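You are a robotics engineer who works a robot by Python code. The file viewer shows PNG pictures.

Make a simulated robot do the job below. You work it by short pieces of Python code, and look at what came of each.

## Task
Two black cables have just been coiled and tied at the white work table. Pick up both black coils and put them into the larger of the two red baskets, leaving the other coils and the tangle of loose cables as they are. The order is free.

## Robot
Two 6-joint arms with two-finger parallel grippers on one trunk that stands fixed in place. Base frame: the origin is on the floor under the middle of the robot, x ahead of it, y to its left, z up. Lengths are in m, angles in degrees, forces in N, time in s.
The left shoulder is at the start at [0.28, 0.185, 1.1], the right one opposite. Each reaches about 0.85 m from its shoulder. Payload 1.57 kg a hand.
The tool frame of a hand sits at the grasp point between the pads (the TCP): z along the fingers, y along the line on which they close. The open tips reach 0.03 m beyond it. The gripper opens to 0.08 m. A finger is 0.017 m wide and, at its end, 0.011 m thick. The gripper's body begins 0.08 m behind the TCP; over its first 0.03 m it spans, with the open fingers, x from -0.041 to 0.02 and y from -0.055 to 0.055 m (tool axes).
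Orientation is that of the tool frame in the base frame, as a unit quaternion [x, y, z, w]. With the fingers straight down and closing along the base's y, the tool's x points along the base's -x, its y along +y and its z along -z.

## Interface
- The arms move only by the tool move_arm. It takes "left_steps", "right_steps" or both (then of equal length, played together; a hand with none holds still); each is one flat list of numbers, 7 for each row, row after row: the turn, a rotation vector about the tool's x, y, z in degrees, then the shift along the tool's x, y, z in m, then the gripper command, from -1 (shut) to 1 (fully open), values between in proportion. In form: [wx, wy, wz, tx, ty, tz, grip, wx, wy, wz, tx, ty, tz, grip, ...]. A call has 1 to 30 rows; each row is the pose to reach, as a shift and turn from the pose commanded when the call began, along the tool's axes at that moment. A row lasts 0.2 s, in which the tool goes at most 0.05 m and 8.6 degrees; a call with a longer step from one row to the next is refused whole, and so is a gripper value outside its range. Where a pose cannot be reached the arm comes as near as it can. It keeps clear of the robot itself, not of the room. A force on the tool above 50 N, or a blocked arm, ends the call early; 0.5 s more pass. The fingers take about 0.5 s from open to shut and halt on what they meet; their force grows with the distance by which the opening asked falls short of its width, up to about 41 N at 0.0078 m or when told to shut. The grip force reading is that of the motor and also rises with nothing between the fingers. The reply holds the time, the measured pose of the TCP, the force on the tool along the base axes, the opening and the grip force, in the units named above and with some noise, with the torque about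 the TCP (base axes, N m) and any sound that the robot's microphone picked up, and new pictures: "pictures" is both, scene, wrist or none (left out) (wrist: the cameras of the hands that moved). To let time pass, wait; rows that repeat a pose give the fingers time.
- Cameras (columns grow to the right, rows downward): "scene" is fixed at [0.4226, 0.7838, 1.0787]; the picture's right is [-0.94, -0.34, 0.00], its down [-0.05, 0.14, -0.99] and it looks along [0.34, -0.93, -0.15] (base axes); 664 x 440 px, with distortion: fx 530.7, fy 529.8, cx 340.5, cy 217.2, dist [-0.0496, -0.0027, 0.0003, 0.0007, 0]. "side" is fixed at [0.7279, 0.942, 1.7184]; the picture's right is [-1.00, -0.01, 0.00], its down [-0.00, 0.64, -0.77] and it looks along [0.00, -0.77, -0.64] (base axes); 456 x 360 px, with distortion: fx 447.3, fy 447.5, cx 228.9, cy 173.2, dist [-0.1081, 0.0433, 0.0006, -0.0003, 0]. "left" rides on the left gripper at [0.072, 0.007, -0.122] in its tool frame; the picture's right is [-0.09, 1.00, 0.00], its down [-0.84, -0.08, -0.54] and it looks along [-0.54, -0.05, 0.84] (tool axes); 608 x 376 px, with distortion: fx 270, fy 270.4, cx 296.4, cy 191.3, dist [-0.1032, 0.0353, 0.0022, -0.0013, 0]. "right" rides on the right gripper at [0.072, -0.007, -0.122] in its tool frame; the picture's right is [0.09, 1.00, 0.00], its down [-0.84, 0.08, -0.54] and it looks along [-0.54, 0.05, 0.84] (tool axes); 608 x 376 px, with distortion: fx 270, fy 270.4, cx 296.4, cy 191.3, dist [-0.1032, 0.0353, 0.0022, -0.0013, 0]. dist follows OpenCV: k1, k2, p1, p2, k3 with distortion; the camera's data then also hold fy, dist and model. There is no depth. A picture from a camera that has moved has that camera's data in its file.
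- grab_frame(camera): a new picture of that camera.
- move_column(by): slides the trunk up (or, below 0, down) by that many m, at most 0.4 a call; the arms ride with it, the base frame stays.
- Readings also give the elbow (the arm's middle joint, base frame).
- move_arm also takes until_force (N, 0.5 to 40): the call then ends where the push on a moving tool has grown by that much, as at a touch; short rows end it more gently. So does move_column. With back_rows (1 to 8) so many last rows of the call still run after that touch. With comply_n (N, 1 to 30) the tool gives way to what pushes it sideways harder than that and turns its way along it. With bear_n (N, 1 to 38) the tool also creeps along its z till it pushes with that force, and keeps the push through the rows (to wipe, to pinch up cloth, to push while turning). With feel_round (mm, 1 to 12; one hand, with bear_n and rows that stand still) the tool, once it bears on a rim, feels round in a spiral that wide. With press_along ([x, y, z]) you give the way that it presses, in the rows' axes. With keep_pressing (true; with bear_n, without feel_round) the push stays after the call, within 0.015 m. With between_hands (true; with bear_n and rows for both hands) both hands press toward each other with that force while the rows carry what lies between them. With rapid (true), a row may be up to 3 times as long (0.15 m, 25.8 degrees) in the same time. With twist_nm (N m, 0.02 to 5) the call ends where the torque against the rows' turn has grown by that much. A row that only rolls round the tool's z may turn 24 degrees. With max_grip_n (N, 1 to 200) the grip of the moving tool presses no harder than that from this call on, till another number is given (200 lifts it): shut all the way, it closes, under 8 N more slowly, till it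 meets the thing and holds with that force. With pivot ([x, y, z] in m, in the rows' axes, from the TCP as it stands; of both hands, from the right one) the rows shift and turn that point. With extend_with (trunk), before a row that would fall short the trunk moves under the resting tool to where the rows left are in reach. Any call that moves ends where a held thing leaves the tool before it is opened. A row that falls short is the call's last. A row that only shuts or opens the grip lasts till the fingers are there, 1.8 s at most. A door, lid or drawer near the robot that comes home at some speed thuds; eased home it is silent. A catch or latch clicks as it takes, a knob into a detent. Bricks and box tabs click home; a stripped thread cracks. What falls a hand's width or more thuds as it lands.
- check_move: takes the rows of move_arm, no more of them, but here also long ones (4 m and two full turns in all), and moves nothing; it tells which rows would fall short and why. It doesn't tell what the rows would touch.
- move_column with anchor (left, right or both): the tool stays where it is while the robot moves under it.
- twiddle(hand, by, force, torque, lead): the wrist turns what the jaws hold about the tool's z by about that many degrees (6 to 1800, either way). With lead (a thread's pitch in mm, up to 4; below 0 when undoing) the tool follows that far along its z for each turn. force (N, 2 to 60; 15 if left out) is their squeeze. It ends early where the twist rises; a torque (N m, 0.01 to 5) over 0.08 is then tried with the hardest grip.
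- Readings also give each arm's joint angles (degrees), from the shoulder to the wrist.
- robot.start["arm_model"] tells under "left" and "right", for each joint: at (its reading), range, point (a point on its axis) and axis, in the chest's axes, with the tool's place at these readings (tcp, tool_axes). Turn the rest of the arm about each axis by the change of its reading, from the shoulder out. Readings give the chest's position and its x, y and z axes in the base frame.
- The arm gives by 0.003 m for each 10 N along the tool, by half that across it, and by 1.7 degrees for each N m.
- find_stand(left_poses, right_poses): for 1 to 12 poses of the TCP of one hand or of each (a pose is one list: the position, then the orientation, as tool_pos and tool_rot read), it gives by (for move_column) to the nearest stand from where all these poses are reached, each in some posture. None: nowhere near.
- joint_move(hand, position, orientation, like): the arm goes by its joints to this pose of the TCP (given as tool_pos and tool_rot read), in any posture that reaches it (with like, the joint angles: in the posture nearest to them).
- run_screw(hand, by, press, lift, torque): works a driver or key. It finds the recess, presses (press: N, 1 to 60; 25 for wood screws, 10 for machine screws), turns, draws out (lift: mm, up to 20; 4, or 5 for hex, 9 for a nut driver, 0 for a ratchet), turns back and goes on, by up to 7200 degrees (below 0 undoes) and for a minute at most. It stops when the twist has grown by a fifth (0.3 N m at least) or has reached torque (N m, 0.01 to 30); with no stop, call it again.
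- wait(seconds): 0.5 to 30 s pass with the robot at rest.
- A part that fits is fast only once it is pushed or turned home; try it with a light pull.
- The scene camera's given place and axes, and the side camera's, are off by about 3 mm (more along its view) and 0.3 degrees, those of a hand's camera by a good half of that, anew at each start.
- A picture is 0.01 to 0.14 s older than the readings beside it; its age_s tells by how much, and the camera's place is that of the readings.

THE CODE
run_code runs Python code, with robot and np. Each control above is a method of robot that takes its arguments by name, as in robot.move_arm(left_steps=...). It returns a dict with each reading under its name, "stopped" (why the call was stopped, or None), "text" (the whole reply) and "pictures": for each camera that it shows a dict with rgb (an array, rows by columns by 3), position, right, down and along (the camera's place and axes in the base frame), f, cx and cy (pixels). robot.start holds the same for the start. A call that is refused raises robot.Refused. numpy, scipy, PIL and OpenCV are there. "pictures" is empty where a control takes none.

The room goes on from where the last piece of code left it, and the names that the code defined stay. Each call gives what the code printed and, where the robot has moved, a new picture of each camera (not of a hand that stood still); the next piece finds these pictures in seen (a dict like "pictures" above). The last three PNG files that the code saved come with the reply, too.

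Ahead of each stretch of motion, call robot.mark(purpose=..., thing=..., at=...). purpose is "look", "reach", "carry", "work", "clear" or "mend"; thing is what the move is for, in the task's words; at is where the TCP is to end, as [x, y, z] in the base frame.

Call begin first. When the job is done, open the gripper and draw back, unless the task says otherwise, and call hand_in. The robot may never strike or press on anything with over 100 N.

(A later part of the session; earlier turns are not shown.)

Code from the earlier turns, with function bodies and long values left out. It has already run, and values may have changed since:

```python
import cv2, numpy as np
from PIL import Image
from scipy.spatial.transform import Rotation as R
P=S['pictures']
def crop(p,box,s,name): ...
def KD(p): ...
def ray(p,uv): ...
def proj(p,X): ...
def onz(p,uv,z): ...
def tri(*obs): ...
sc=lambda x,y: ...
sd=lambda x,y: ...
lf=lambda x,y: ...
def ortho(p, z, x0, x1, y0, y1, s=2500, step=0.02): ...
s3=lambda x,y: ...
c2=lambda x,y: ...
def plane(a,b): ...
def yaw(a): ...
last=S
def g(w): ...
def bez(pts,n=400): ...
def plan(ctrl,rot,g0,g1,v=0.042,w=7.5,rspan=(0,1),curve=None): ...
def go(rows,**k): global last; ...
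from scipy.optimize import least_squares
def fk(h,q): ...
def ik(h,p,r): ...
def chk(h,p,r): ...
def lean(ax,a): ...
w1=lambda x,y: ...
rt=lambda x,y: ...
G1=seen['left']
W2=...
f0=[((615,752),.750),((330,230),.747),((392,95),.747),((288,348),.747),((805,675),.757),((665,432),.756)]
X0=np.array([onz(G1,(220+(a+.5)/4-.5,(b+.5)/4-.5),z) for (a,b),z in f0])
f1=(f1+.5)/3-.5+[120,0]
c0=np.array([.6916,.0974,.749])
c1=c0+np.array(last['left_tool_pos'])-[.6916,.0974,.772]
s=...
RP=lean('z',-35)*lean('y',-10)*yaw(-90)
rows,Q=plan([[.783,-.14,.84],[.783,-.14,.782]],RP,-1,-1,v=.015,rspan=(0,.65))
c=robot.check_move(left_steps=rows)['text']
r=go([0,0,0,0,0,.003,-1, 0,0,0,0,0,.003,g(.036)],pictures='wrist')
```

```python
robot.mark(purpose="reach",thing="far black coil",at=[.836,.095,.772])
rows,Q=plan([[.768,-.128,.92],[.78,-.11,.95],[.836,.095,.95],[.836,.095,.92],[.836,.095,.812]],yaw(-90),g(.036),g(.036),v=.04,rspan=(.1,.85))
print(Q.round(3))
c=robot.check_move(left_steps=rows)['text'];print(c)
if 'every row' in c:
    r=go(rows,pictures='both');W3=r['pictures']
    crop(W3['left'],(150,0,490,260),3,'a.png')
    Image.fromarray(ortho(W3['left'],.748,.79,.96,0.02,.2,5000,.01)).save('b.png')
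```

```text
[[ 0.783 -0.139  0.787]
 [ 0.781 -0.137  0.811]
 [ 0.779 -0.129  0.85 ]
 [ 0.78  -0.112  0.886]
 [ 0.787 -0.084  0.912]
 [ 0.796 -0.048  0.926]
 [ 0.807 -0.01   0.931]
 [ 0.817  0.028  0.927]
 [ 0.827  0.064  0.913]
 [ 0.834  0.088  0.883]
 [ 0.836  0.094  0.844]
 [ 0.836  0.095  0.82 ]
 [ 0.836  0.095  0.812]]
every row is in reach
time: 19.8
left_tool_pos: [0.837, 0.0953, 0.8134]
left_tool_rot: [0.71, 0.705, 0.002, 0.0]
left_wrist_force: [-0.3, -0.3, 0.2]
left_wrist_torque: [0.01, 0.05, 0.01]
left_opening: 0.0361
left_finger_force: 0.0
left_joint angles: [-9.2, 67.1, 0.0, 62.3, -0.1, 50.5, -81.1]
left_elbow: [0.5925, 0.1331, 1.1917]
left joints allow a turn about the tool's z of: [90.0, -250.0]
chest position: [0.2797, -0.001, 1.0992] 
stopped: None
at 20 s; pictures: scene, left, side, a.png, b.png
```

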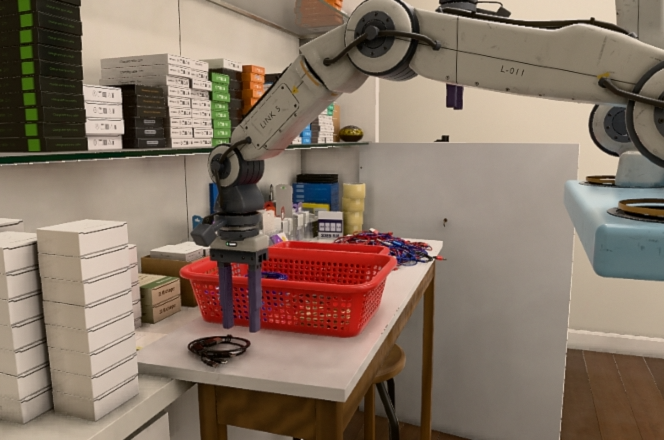

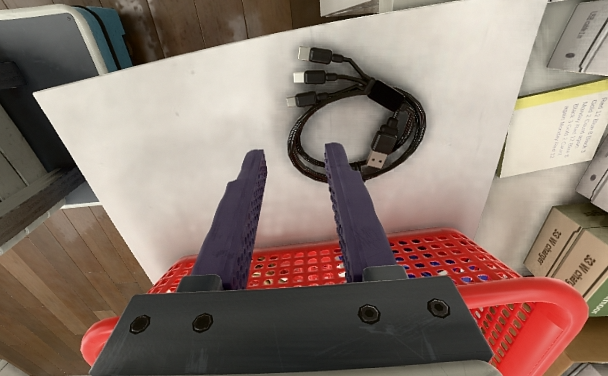

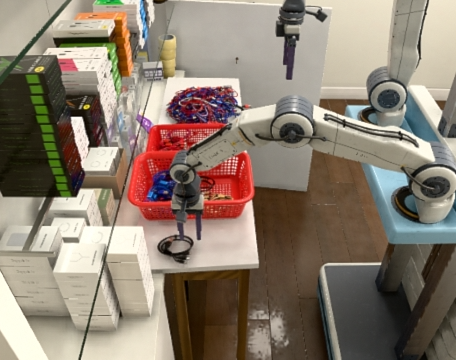

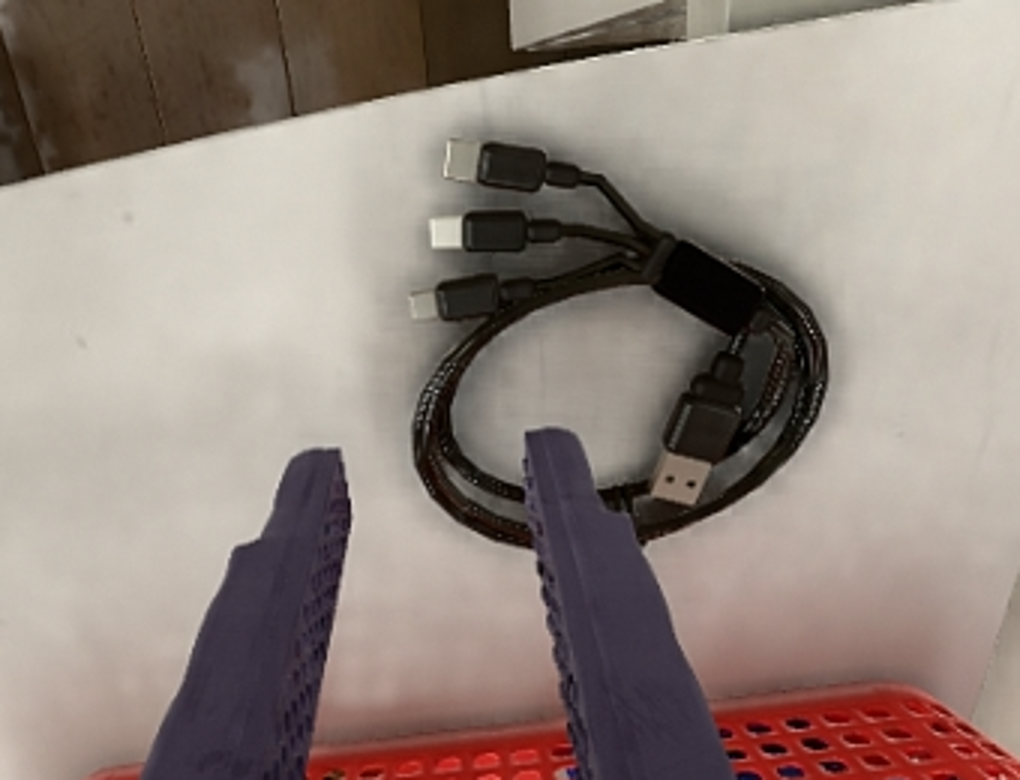

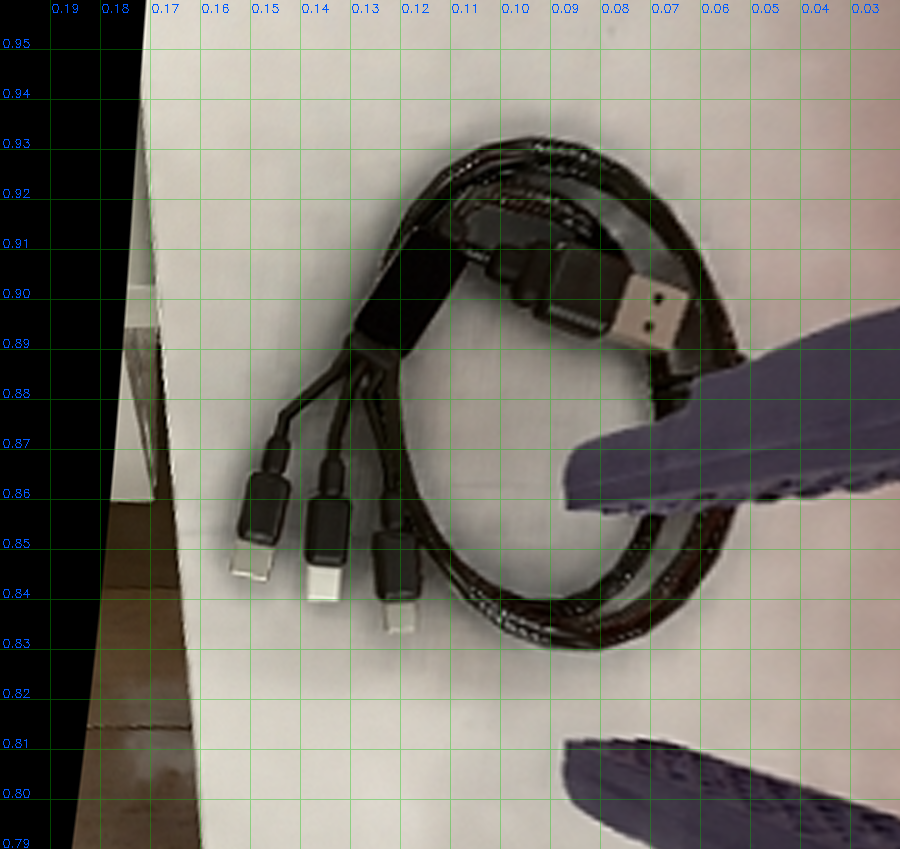

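```python
robot.mark(purpose="reach",thing="far black coil",at=[.835,.089,.772])
rows,Q=plan([[.835,.089,.80],[.835,.089,.7725]],yaw(-90),g(.036),g(.036),v=.015)
r=go(rows,until_force=5)
if r['stopped'] is None:
    r=go([0,0,0,0,0,0,-1],max_grip_n=25,pictures='both')
    G2=r['pictures']['left'];crop(G2,(220,0,450,240),4,'a.png')
    crop(r['pictures']['scene'],(170,295,290,385),8,'b.png')
```

```text
time: 22.2
left_tool_pos: [0.837, 0.0886, 0.771]
left_tool_rot: [0.706, 0.708, 0.001, 0.001]
left_wrist_force: [-0.1, -0.8, -0.2]
left_wrist_torque: [0.0, 0.01, -0.01]
left_opening: 0.0361
left_finger_force: 0.0
left_joint angles: [-9.9, 72.4, 0.0, 59.8, -0.1, 47.7, -79.9]
left_elbow: [0.6014, 0.1294, 1.1655]
left joints allow a turn about the tool's z of: [90.0, -250.0]
chest position: [0.2797, -0.001, 1.0992] 
stopped: None
time: 23.6
left_tool_pos: [0.8368, 0.0884, 0.771]
left_tool_rot: [0.706, 0.708, 0.0, 0.0]
left_wrist_force: [0.2, -0.1, -0.7]
left_mean force: [0.14, -0.08, -0.18]
left_wrist_torque: [0.01, 0.04, 0.01]
left_opening: 0.0167
left_finger_force: 21.4
left_joint angles: [-9.9, 72.5, 0.0, 59.6, -0.1, 47.9, -79.9]
left_elbow: [0.6014, 0.1294, 1.1655]
left joints allow a turn about the tool's z of: [90.0, -250.0]
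chest position: [0.2797, -0.001, 1.0992] 
stopped: None
at 24 s; pictures: scene, left, side, a.png, b.png
```

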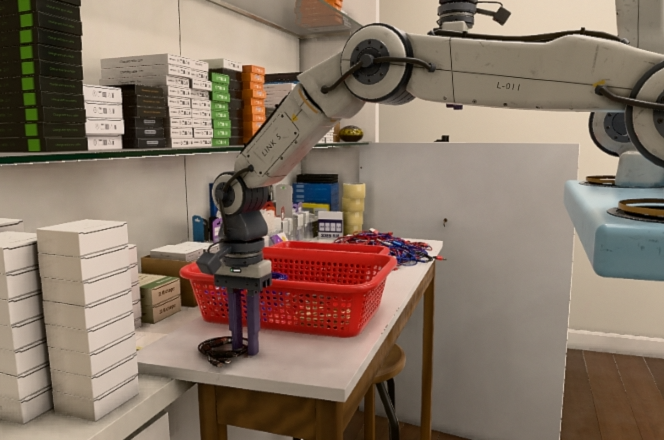

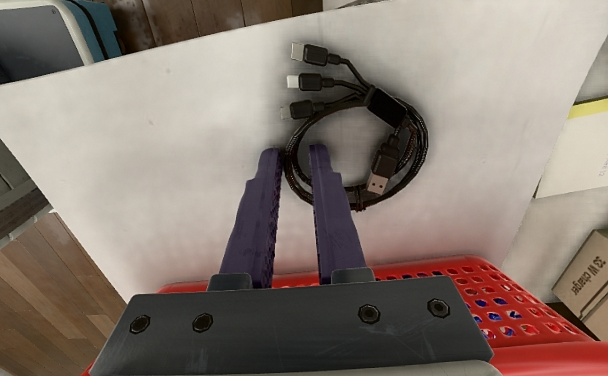

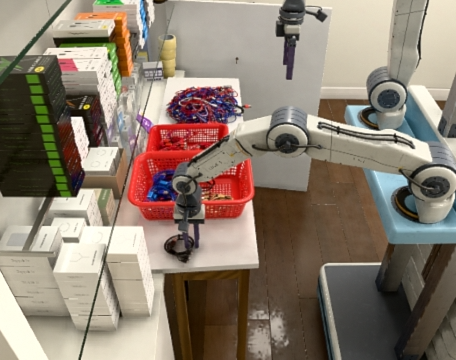

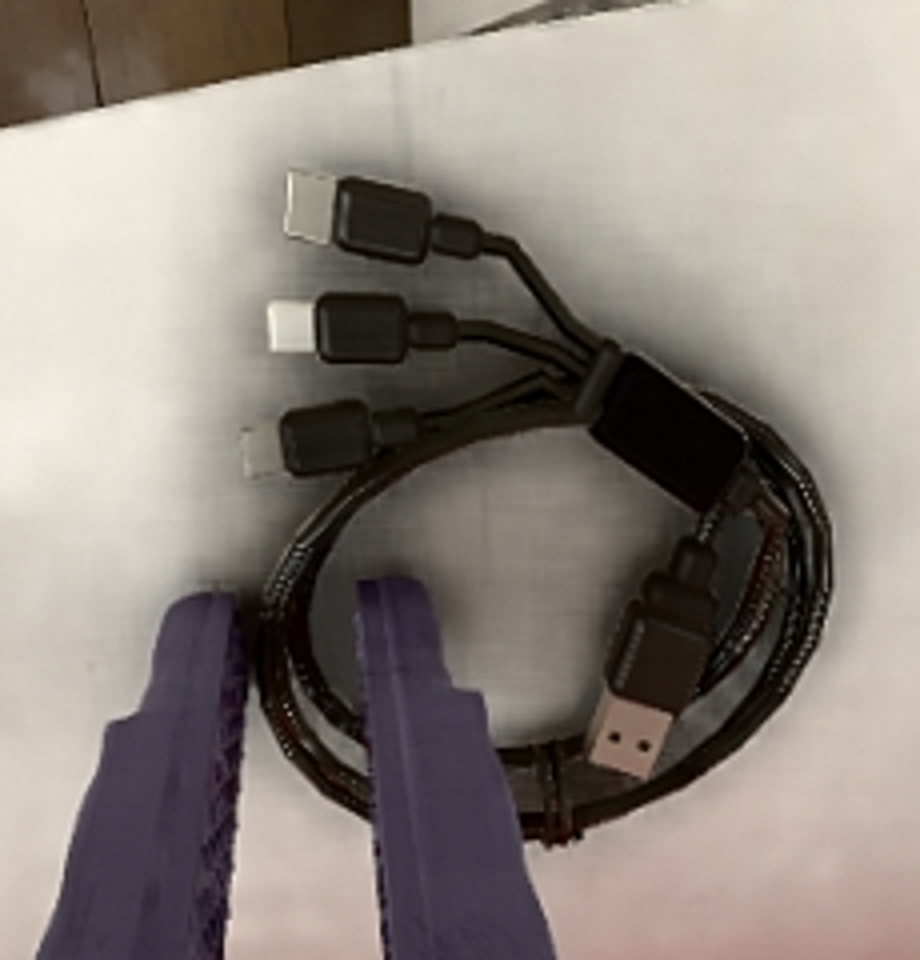

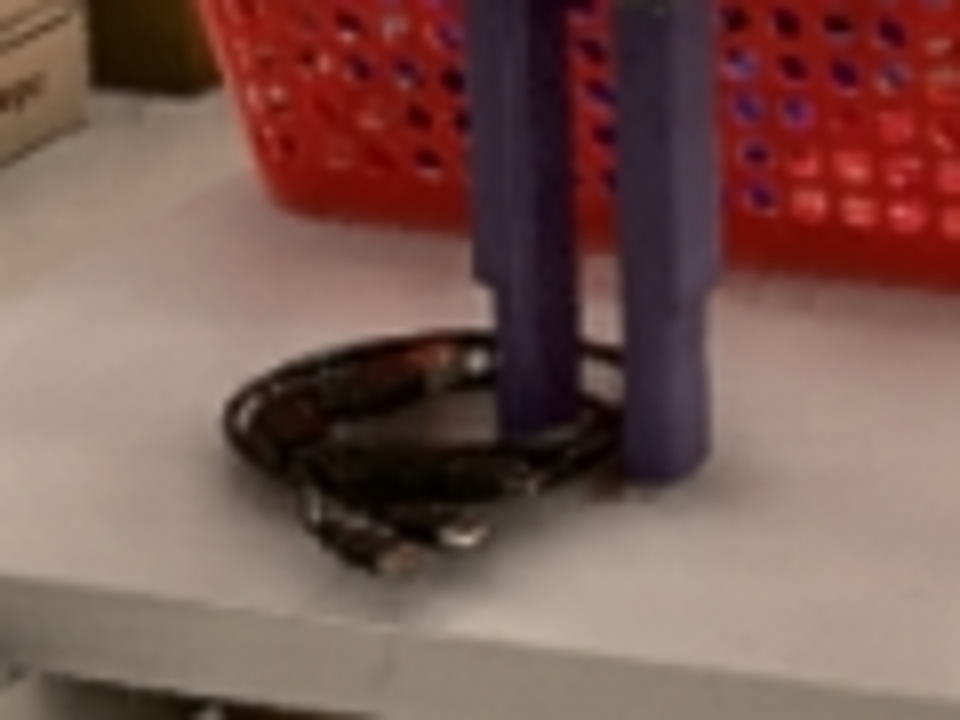

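```python
robot.mark(purpose="carry",thing="far black coil",at=[.78,-.138,.797])
RP2=lean('z',-38)*lean('y',-10)*yaw(-90)
rows,Q=plan([[.837,.092,.94],[.83,.09,.97],[.78,-.135,.97],[.778,-.136,.92],[.778,-.136,.85]],RP2,-1,-1,v=.038,rspan=(.15,.9))
print(Q.round(3))
c=robot.check_move(left_steps=rows)['text'];print(c)
if 'every row' in c:
    r=go(rows,pictures='both');W4=r['pictures']
    crop(W4['left'],(120,0,560,300),3,'a.png')
    Image.fromarray(ortho(W4['left'],.755,.66,.96,-.26,-.04,3200,.02)).save('b.png')
    crop(W4['scene'],(270,215,380,305),9,'c.png')
```

```text
[[ 0.837  0.089  0.778]
 [ 0.837  0.089  0.8  ]
 [ 0.836  0.088  0.837]
 [ 0.834  0.083  0.873]
 [ 0.83   0.07   0.906]
 [ 0.823  0.044  0.931]
 [ 0.814  0.011  0.944]
 [ 0.806 -0.024  0.948]
 [ 0.797 -0.059  0.944]
 [ 0.789 -0.093  0.934]
 [ 0.782 -0.121  0.912]
 [ 0.778 -0.135  0.879]
 [ 0.778 -0.136  0.857]
 [ 0.778 -0.136  0.85 ]]
every row is in reach
time: 27.0
left_tool_pos: [0.7758, -0.1357, 0.8509]
left_tool_rot: [0.895, 0.437, 0.037, 0.078]
left_wrist_force: [-0.8, -0.1, -0.5]
left_wrist_torque: [0.05, 0.04, 0.0]
left_opening: 0.0141
left_finger_force: 22.1
left_joint angles: [-32.4, 60.8, 0.0, 68.5, 1.5, 40.9, -96.6]
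left_elbow: [0.5363, 0.0201, 1.2294]
left joints allow a turn about the tool's z of: [70.0, -270.0]
chest position: [0.2797, -0.0011, 1.0992] 
stopped: None
at 27 s; pictures: scene, left, side, a.png, b.png, c.png
```

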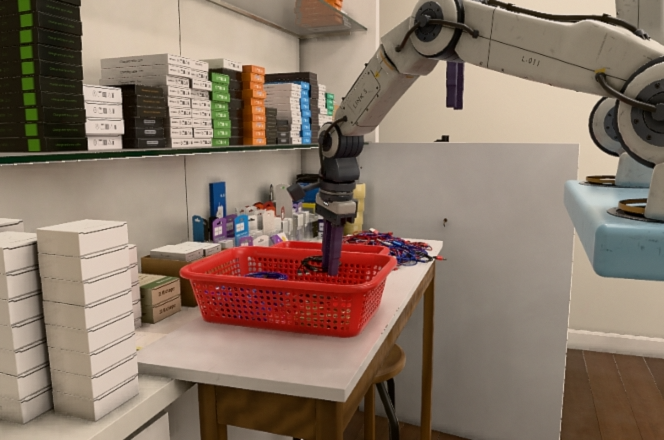

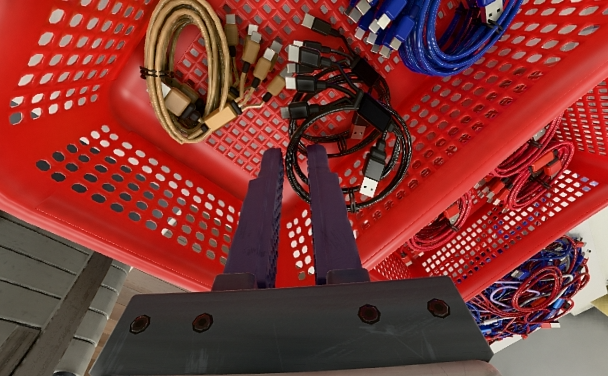

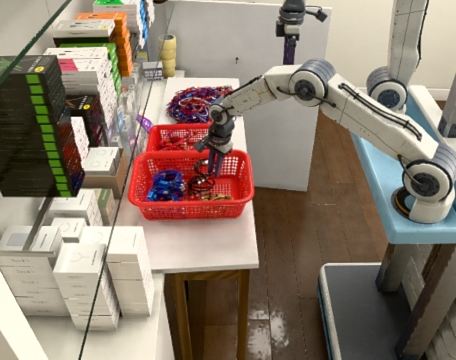

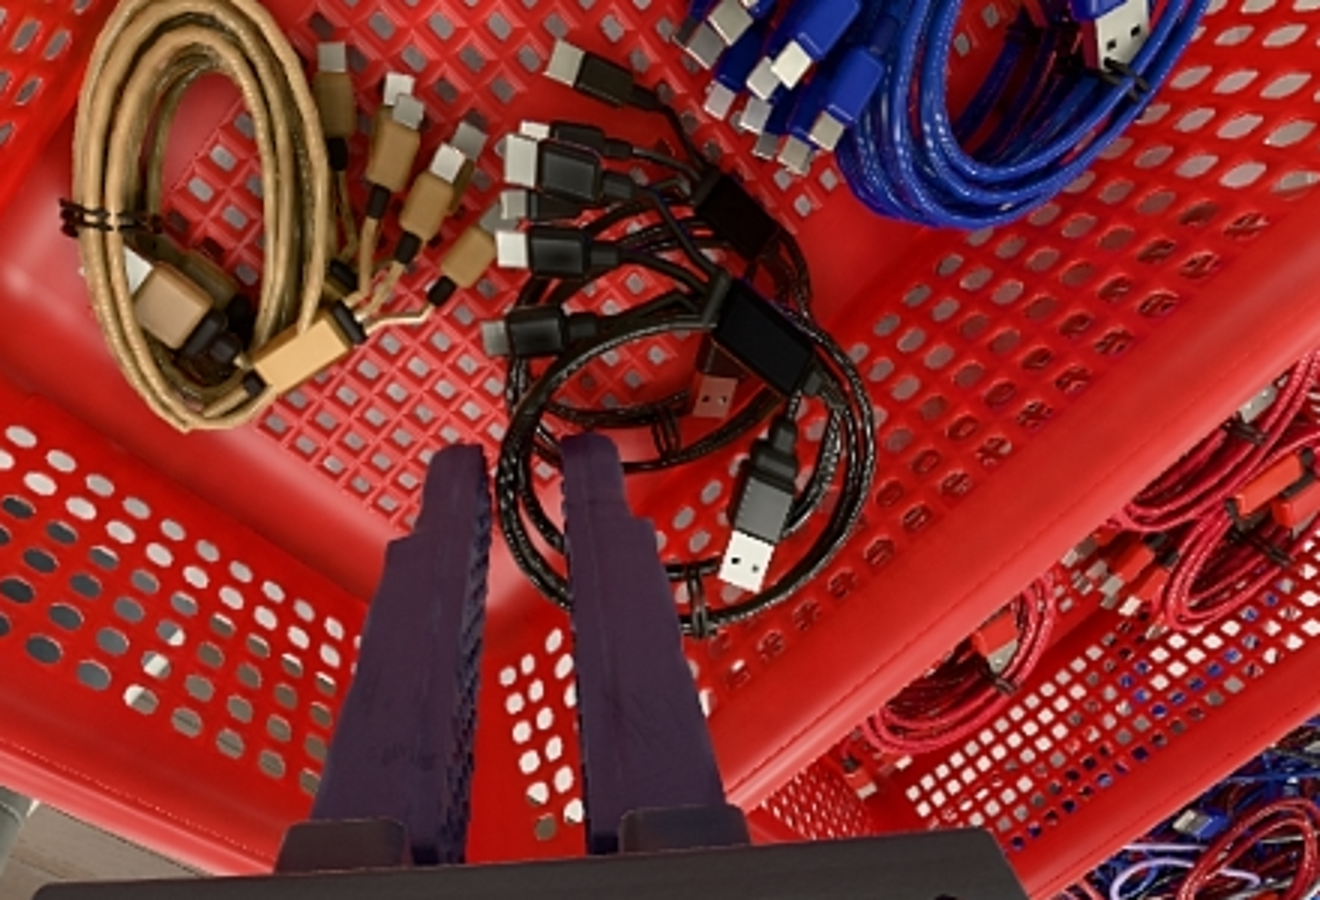

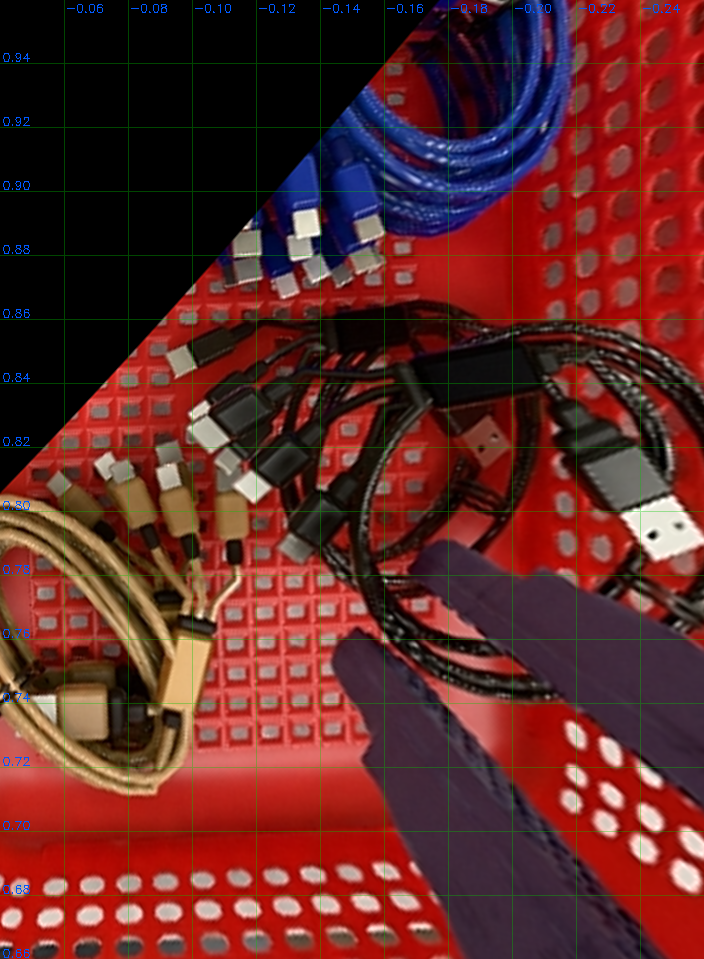

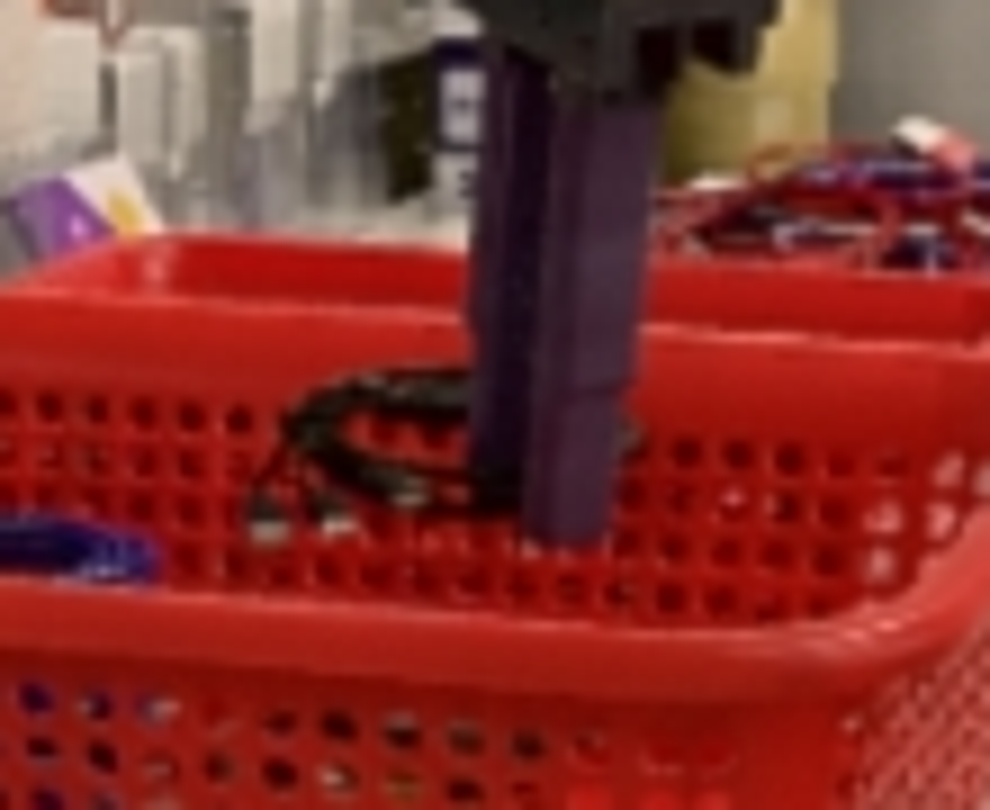

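```python
robot.mark(purpose="carry",thing="far black coil",at=[.781,-.139,.792])
rows,Q=plan([[.781,-.139,.83],[.781,-.139,.792]],RP2,-1,-1,v=.015)
r=go(rows,until_force=2.5,pictures='both')
crop(r['pictures']['left'],(120,0,560,300),3,'a.png')
```

```text
time: 30.1
left_tool_pos: [0.7814, -0.1394, 0.7922]
left_tool_rot: [0.895, 0.438, 0.038, 0.077]
left_wrist_force: [0.2, 1.3, 1.0]
left_wrist_torque: [0.04, 0.02, 0.03]
left_opening: 0.014
left_finger_force: 21.5
left_joint angles: [-32.5, 69.1, 0.0, 63.1, 1.5, 37.9, -96.5]
left_elbow: [0.5482, 0.0136, 1.1855]
left joints allow a turn about the tool's z of: [70.0, -270.0]
chest position: [0.2797, -0.001, 1.0992] 
stopped: None
at 30 s; pictures: scene, left, side, a.png
```

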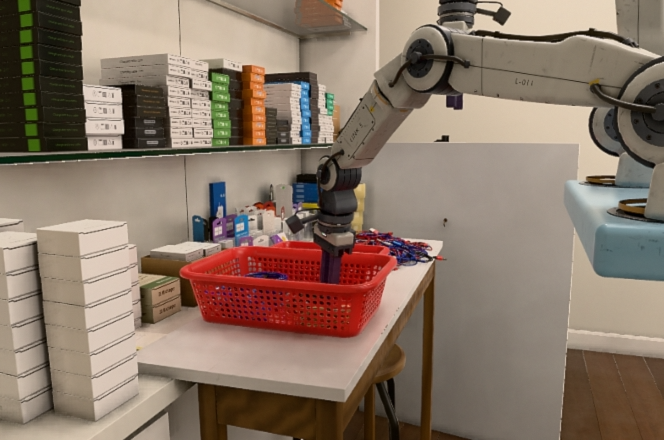

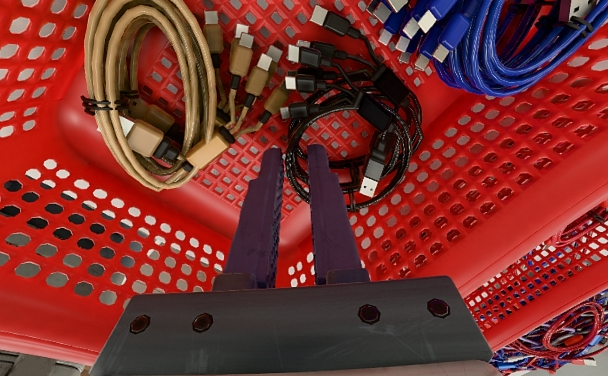

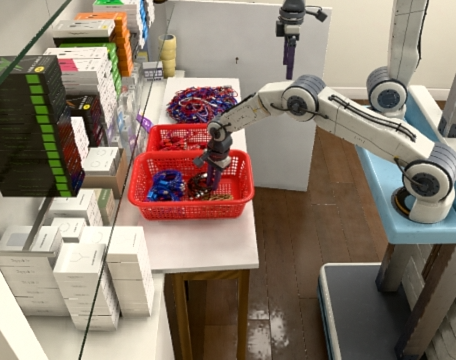

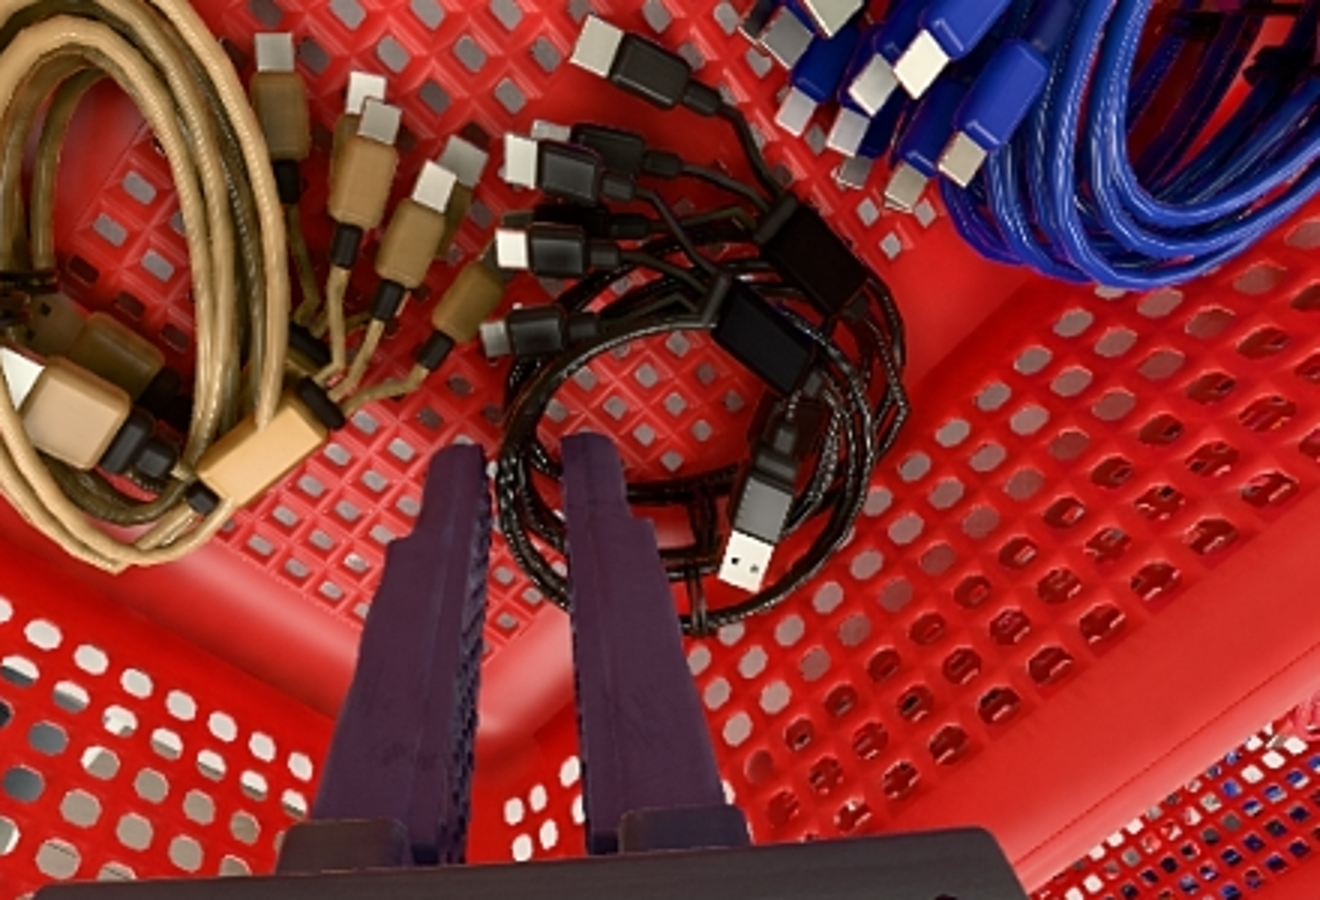

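```python
robot.mark(purpose="clear",thing="far black coil",at=[.72,-.07,.99])
r=go([0,0,0,0,0,0,g(.036)])
rows,Q=plan([[.765,-.127,.91],[.72,-.07,.99]],RP2,g(.036),g(.036),v=.035)
rows=np.array(rows).reshape(-1,7);rows[:,6]=g(.036)+(1-g(.036))*np.clip((Q[:,2]-.85)/.12,0,1)
r=go([float(x) for x in rows.ravel()],pictures='both')
crop(r['pictures']['left'],(0,0,608,376),2,'a.png')
sdn=robot.grab_frame(camera='side')['pictures']['side']
Image.fromarray(np.hstack([cv2.resize(p['rgb'][70:290,110:270],None,fx=4.5,fy=4.5,interpolation=cv2.INTER_CUBIC) for p in (P['side'],sdn)])).save('b.png')
```

```text
time: 30.8
left_tool_pos: [0.783, -0.1387, 0.7911]
left_tool_rot: [0.895, 0.438, 0.038, 0.077]
left_wrist_force: [-0.4, 0.1, -0.4]
left_mean force: [0.22, 0.13, 0.15]
left_wrist_torque: [-0.01, -0.02, 0.01]
left_opening: 0.0359
left_finger_force: 0.0
left_joint angles: [-32.5, 69.2, 0.0, 63.0, 1.5, 37.9, -96.5]
left_elbow: [0.5492, 0.0117, 1.1816]
left joints allow a turn about the tool's z of: [70.0, -270.0]
chest position: [0.2797, -0.0011, 1.0992] 
stopped: None
time: 33.2
left_tool_pos: [0.7165, -0.0697, 0.9887]
left_tool_rot: [0.895, 0.436, 0.039, 0.082]
left_wrist_force: [-0.2, -0.4, -0.2]
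left_wrist_torque: [-0.01, 0.02, 0.02]
left_opening: 0.0794
left_finger_force: 0.1
left_joint angles: [-29.6, 33.4, 0.0, 92.7, 2.1, 43.6, -99.9]
left_elbow: [0.4627, 0.081, 1.3561]
left joints allow a turn about the tool's z of: [70.0, -270.0]
chest position: [0.2797, -0.001, 1.0992] 
stopped: None
at 33 s; pictures: scene, left, side, a.png, b.png
```

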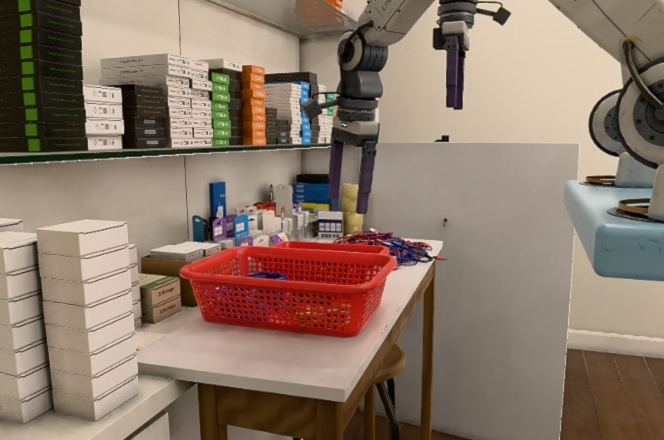

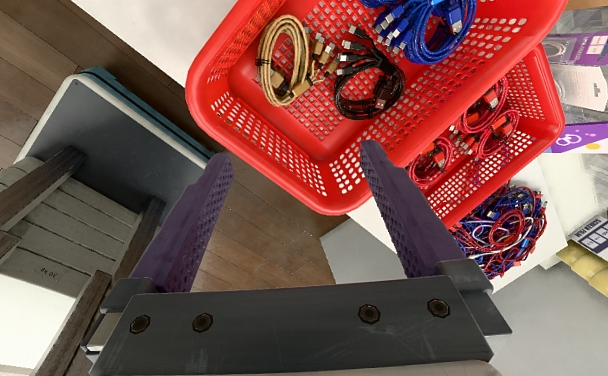

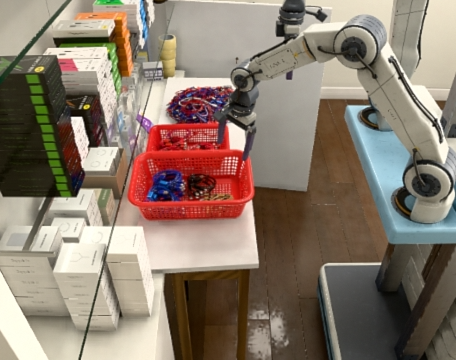

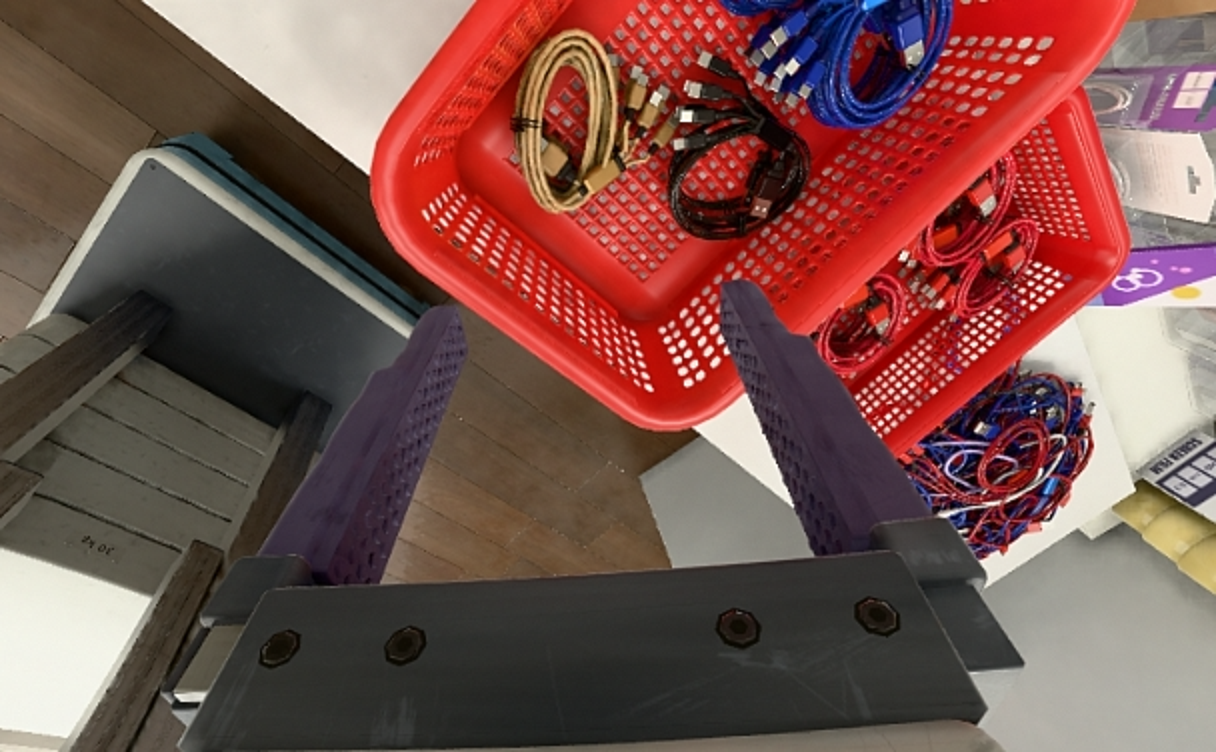

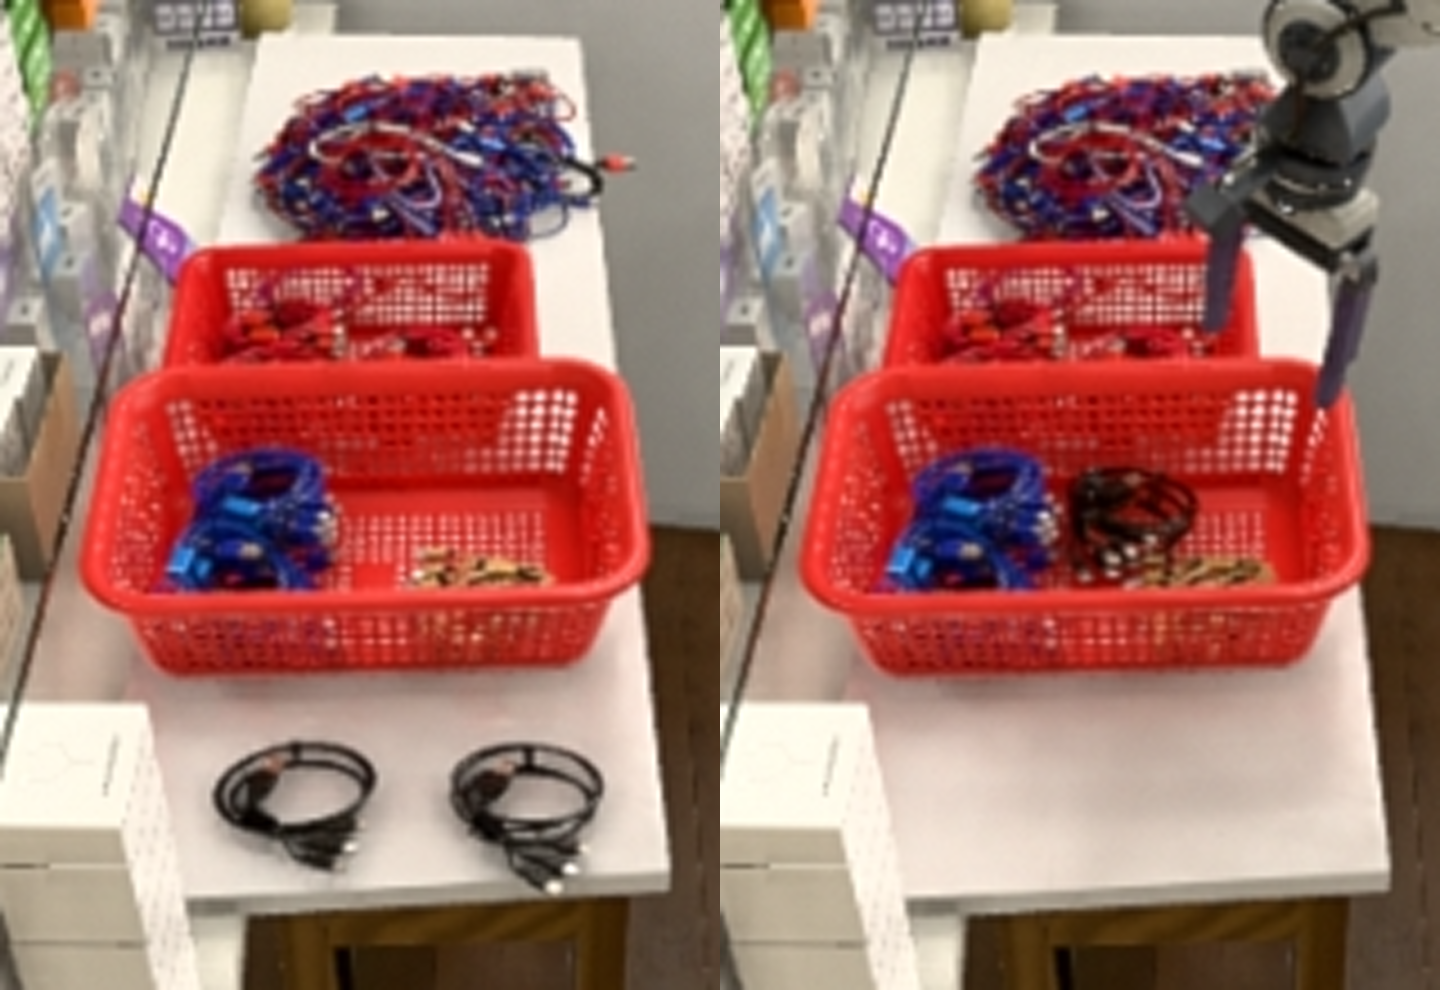

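Request:
hand_in()

```text
Handed in.
```

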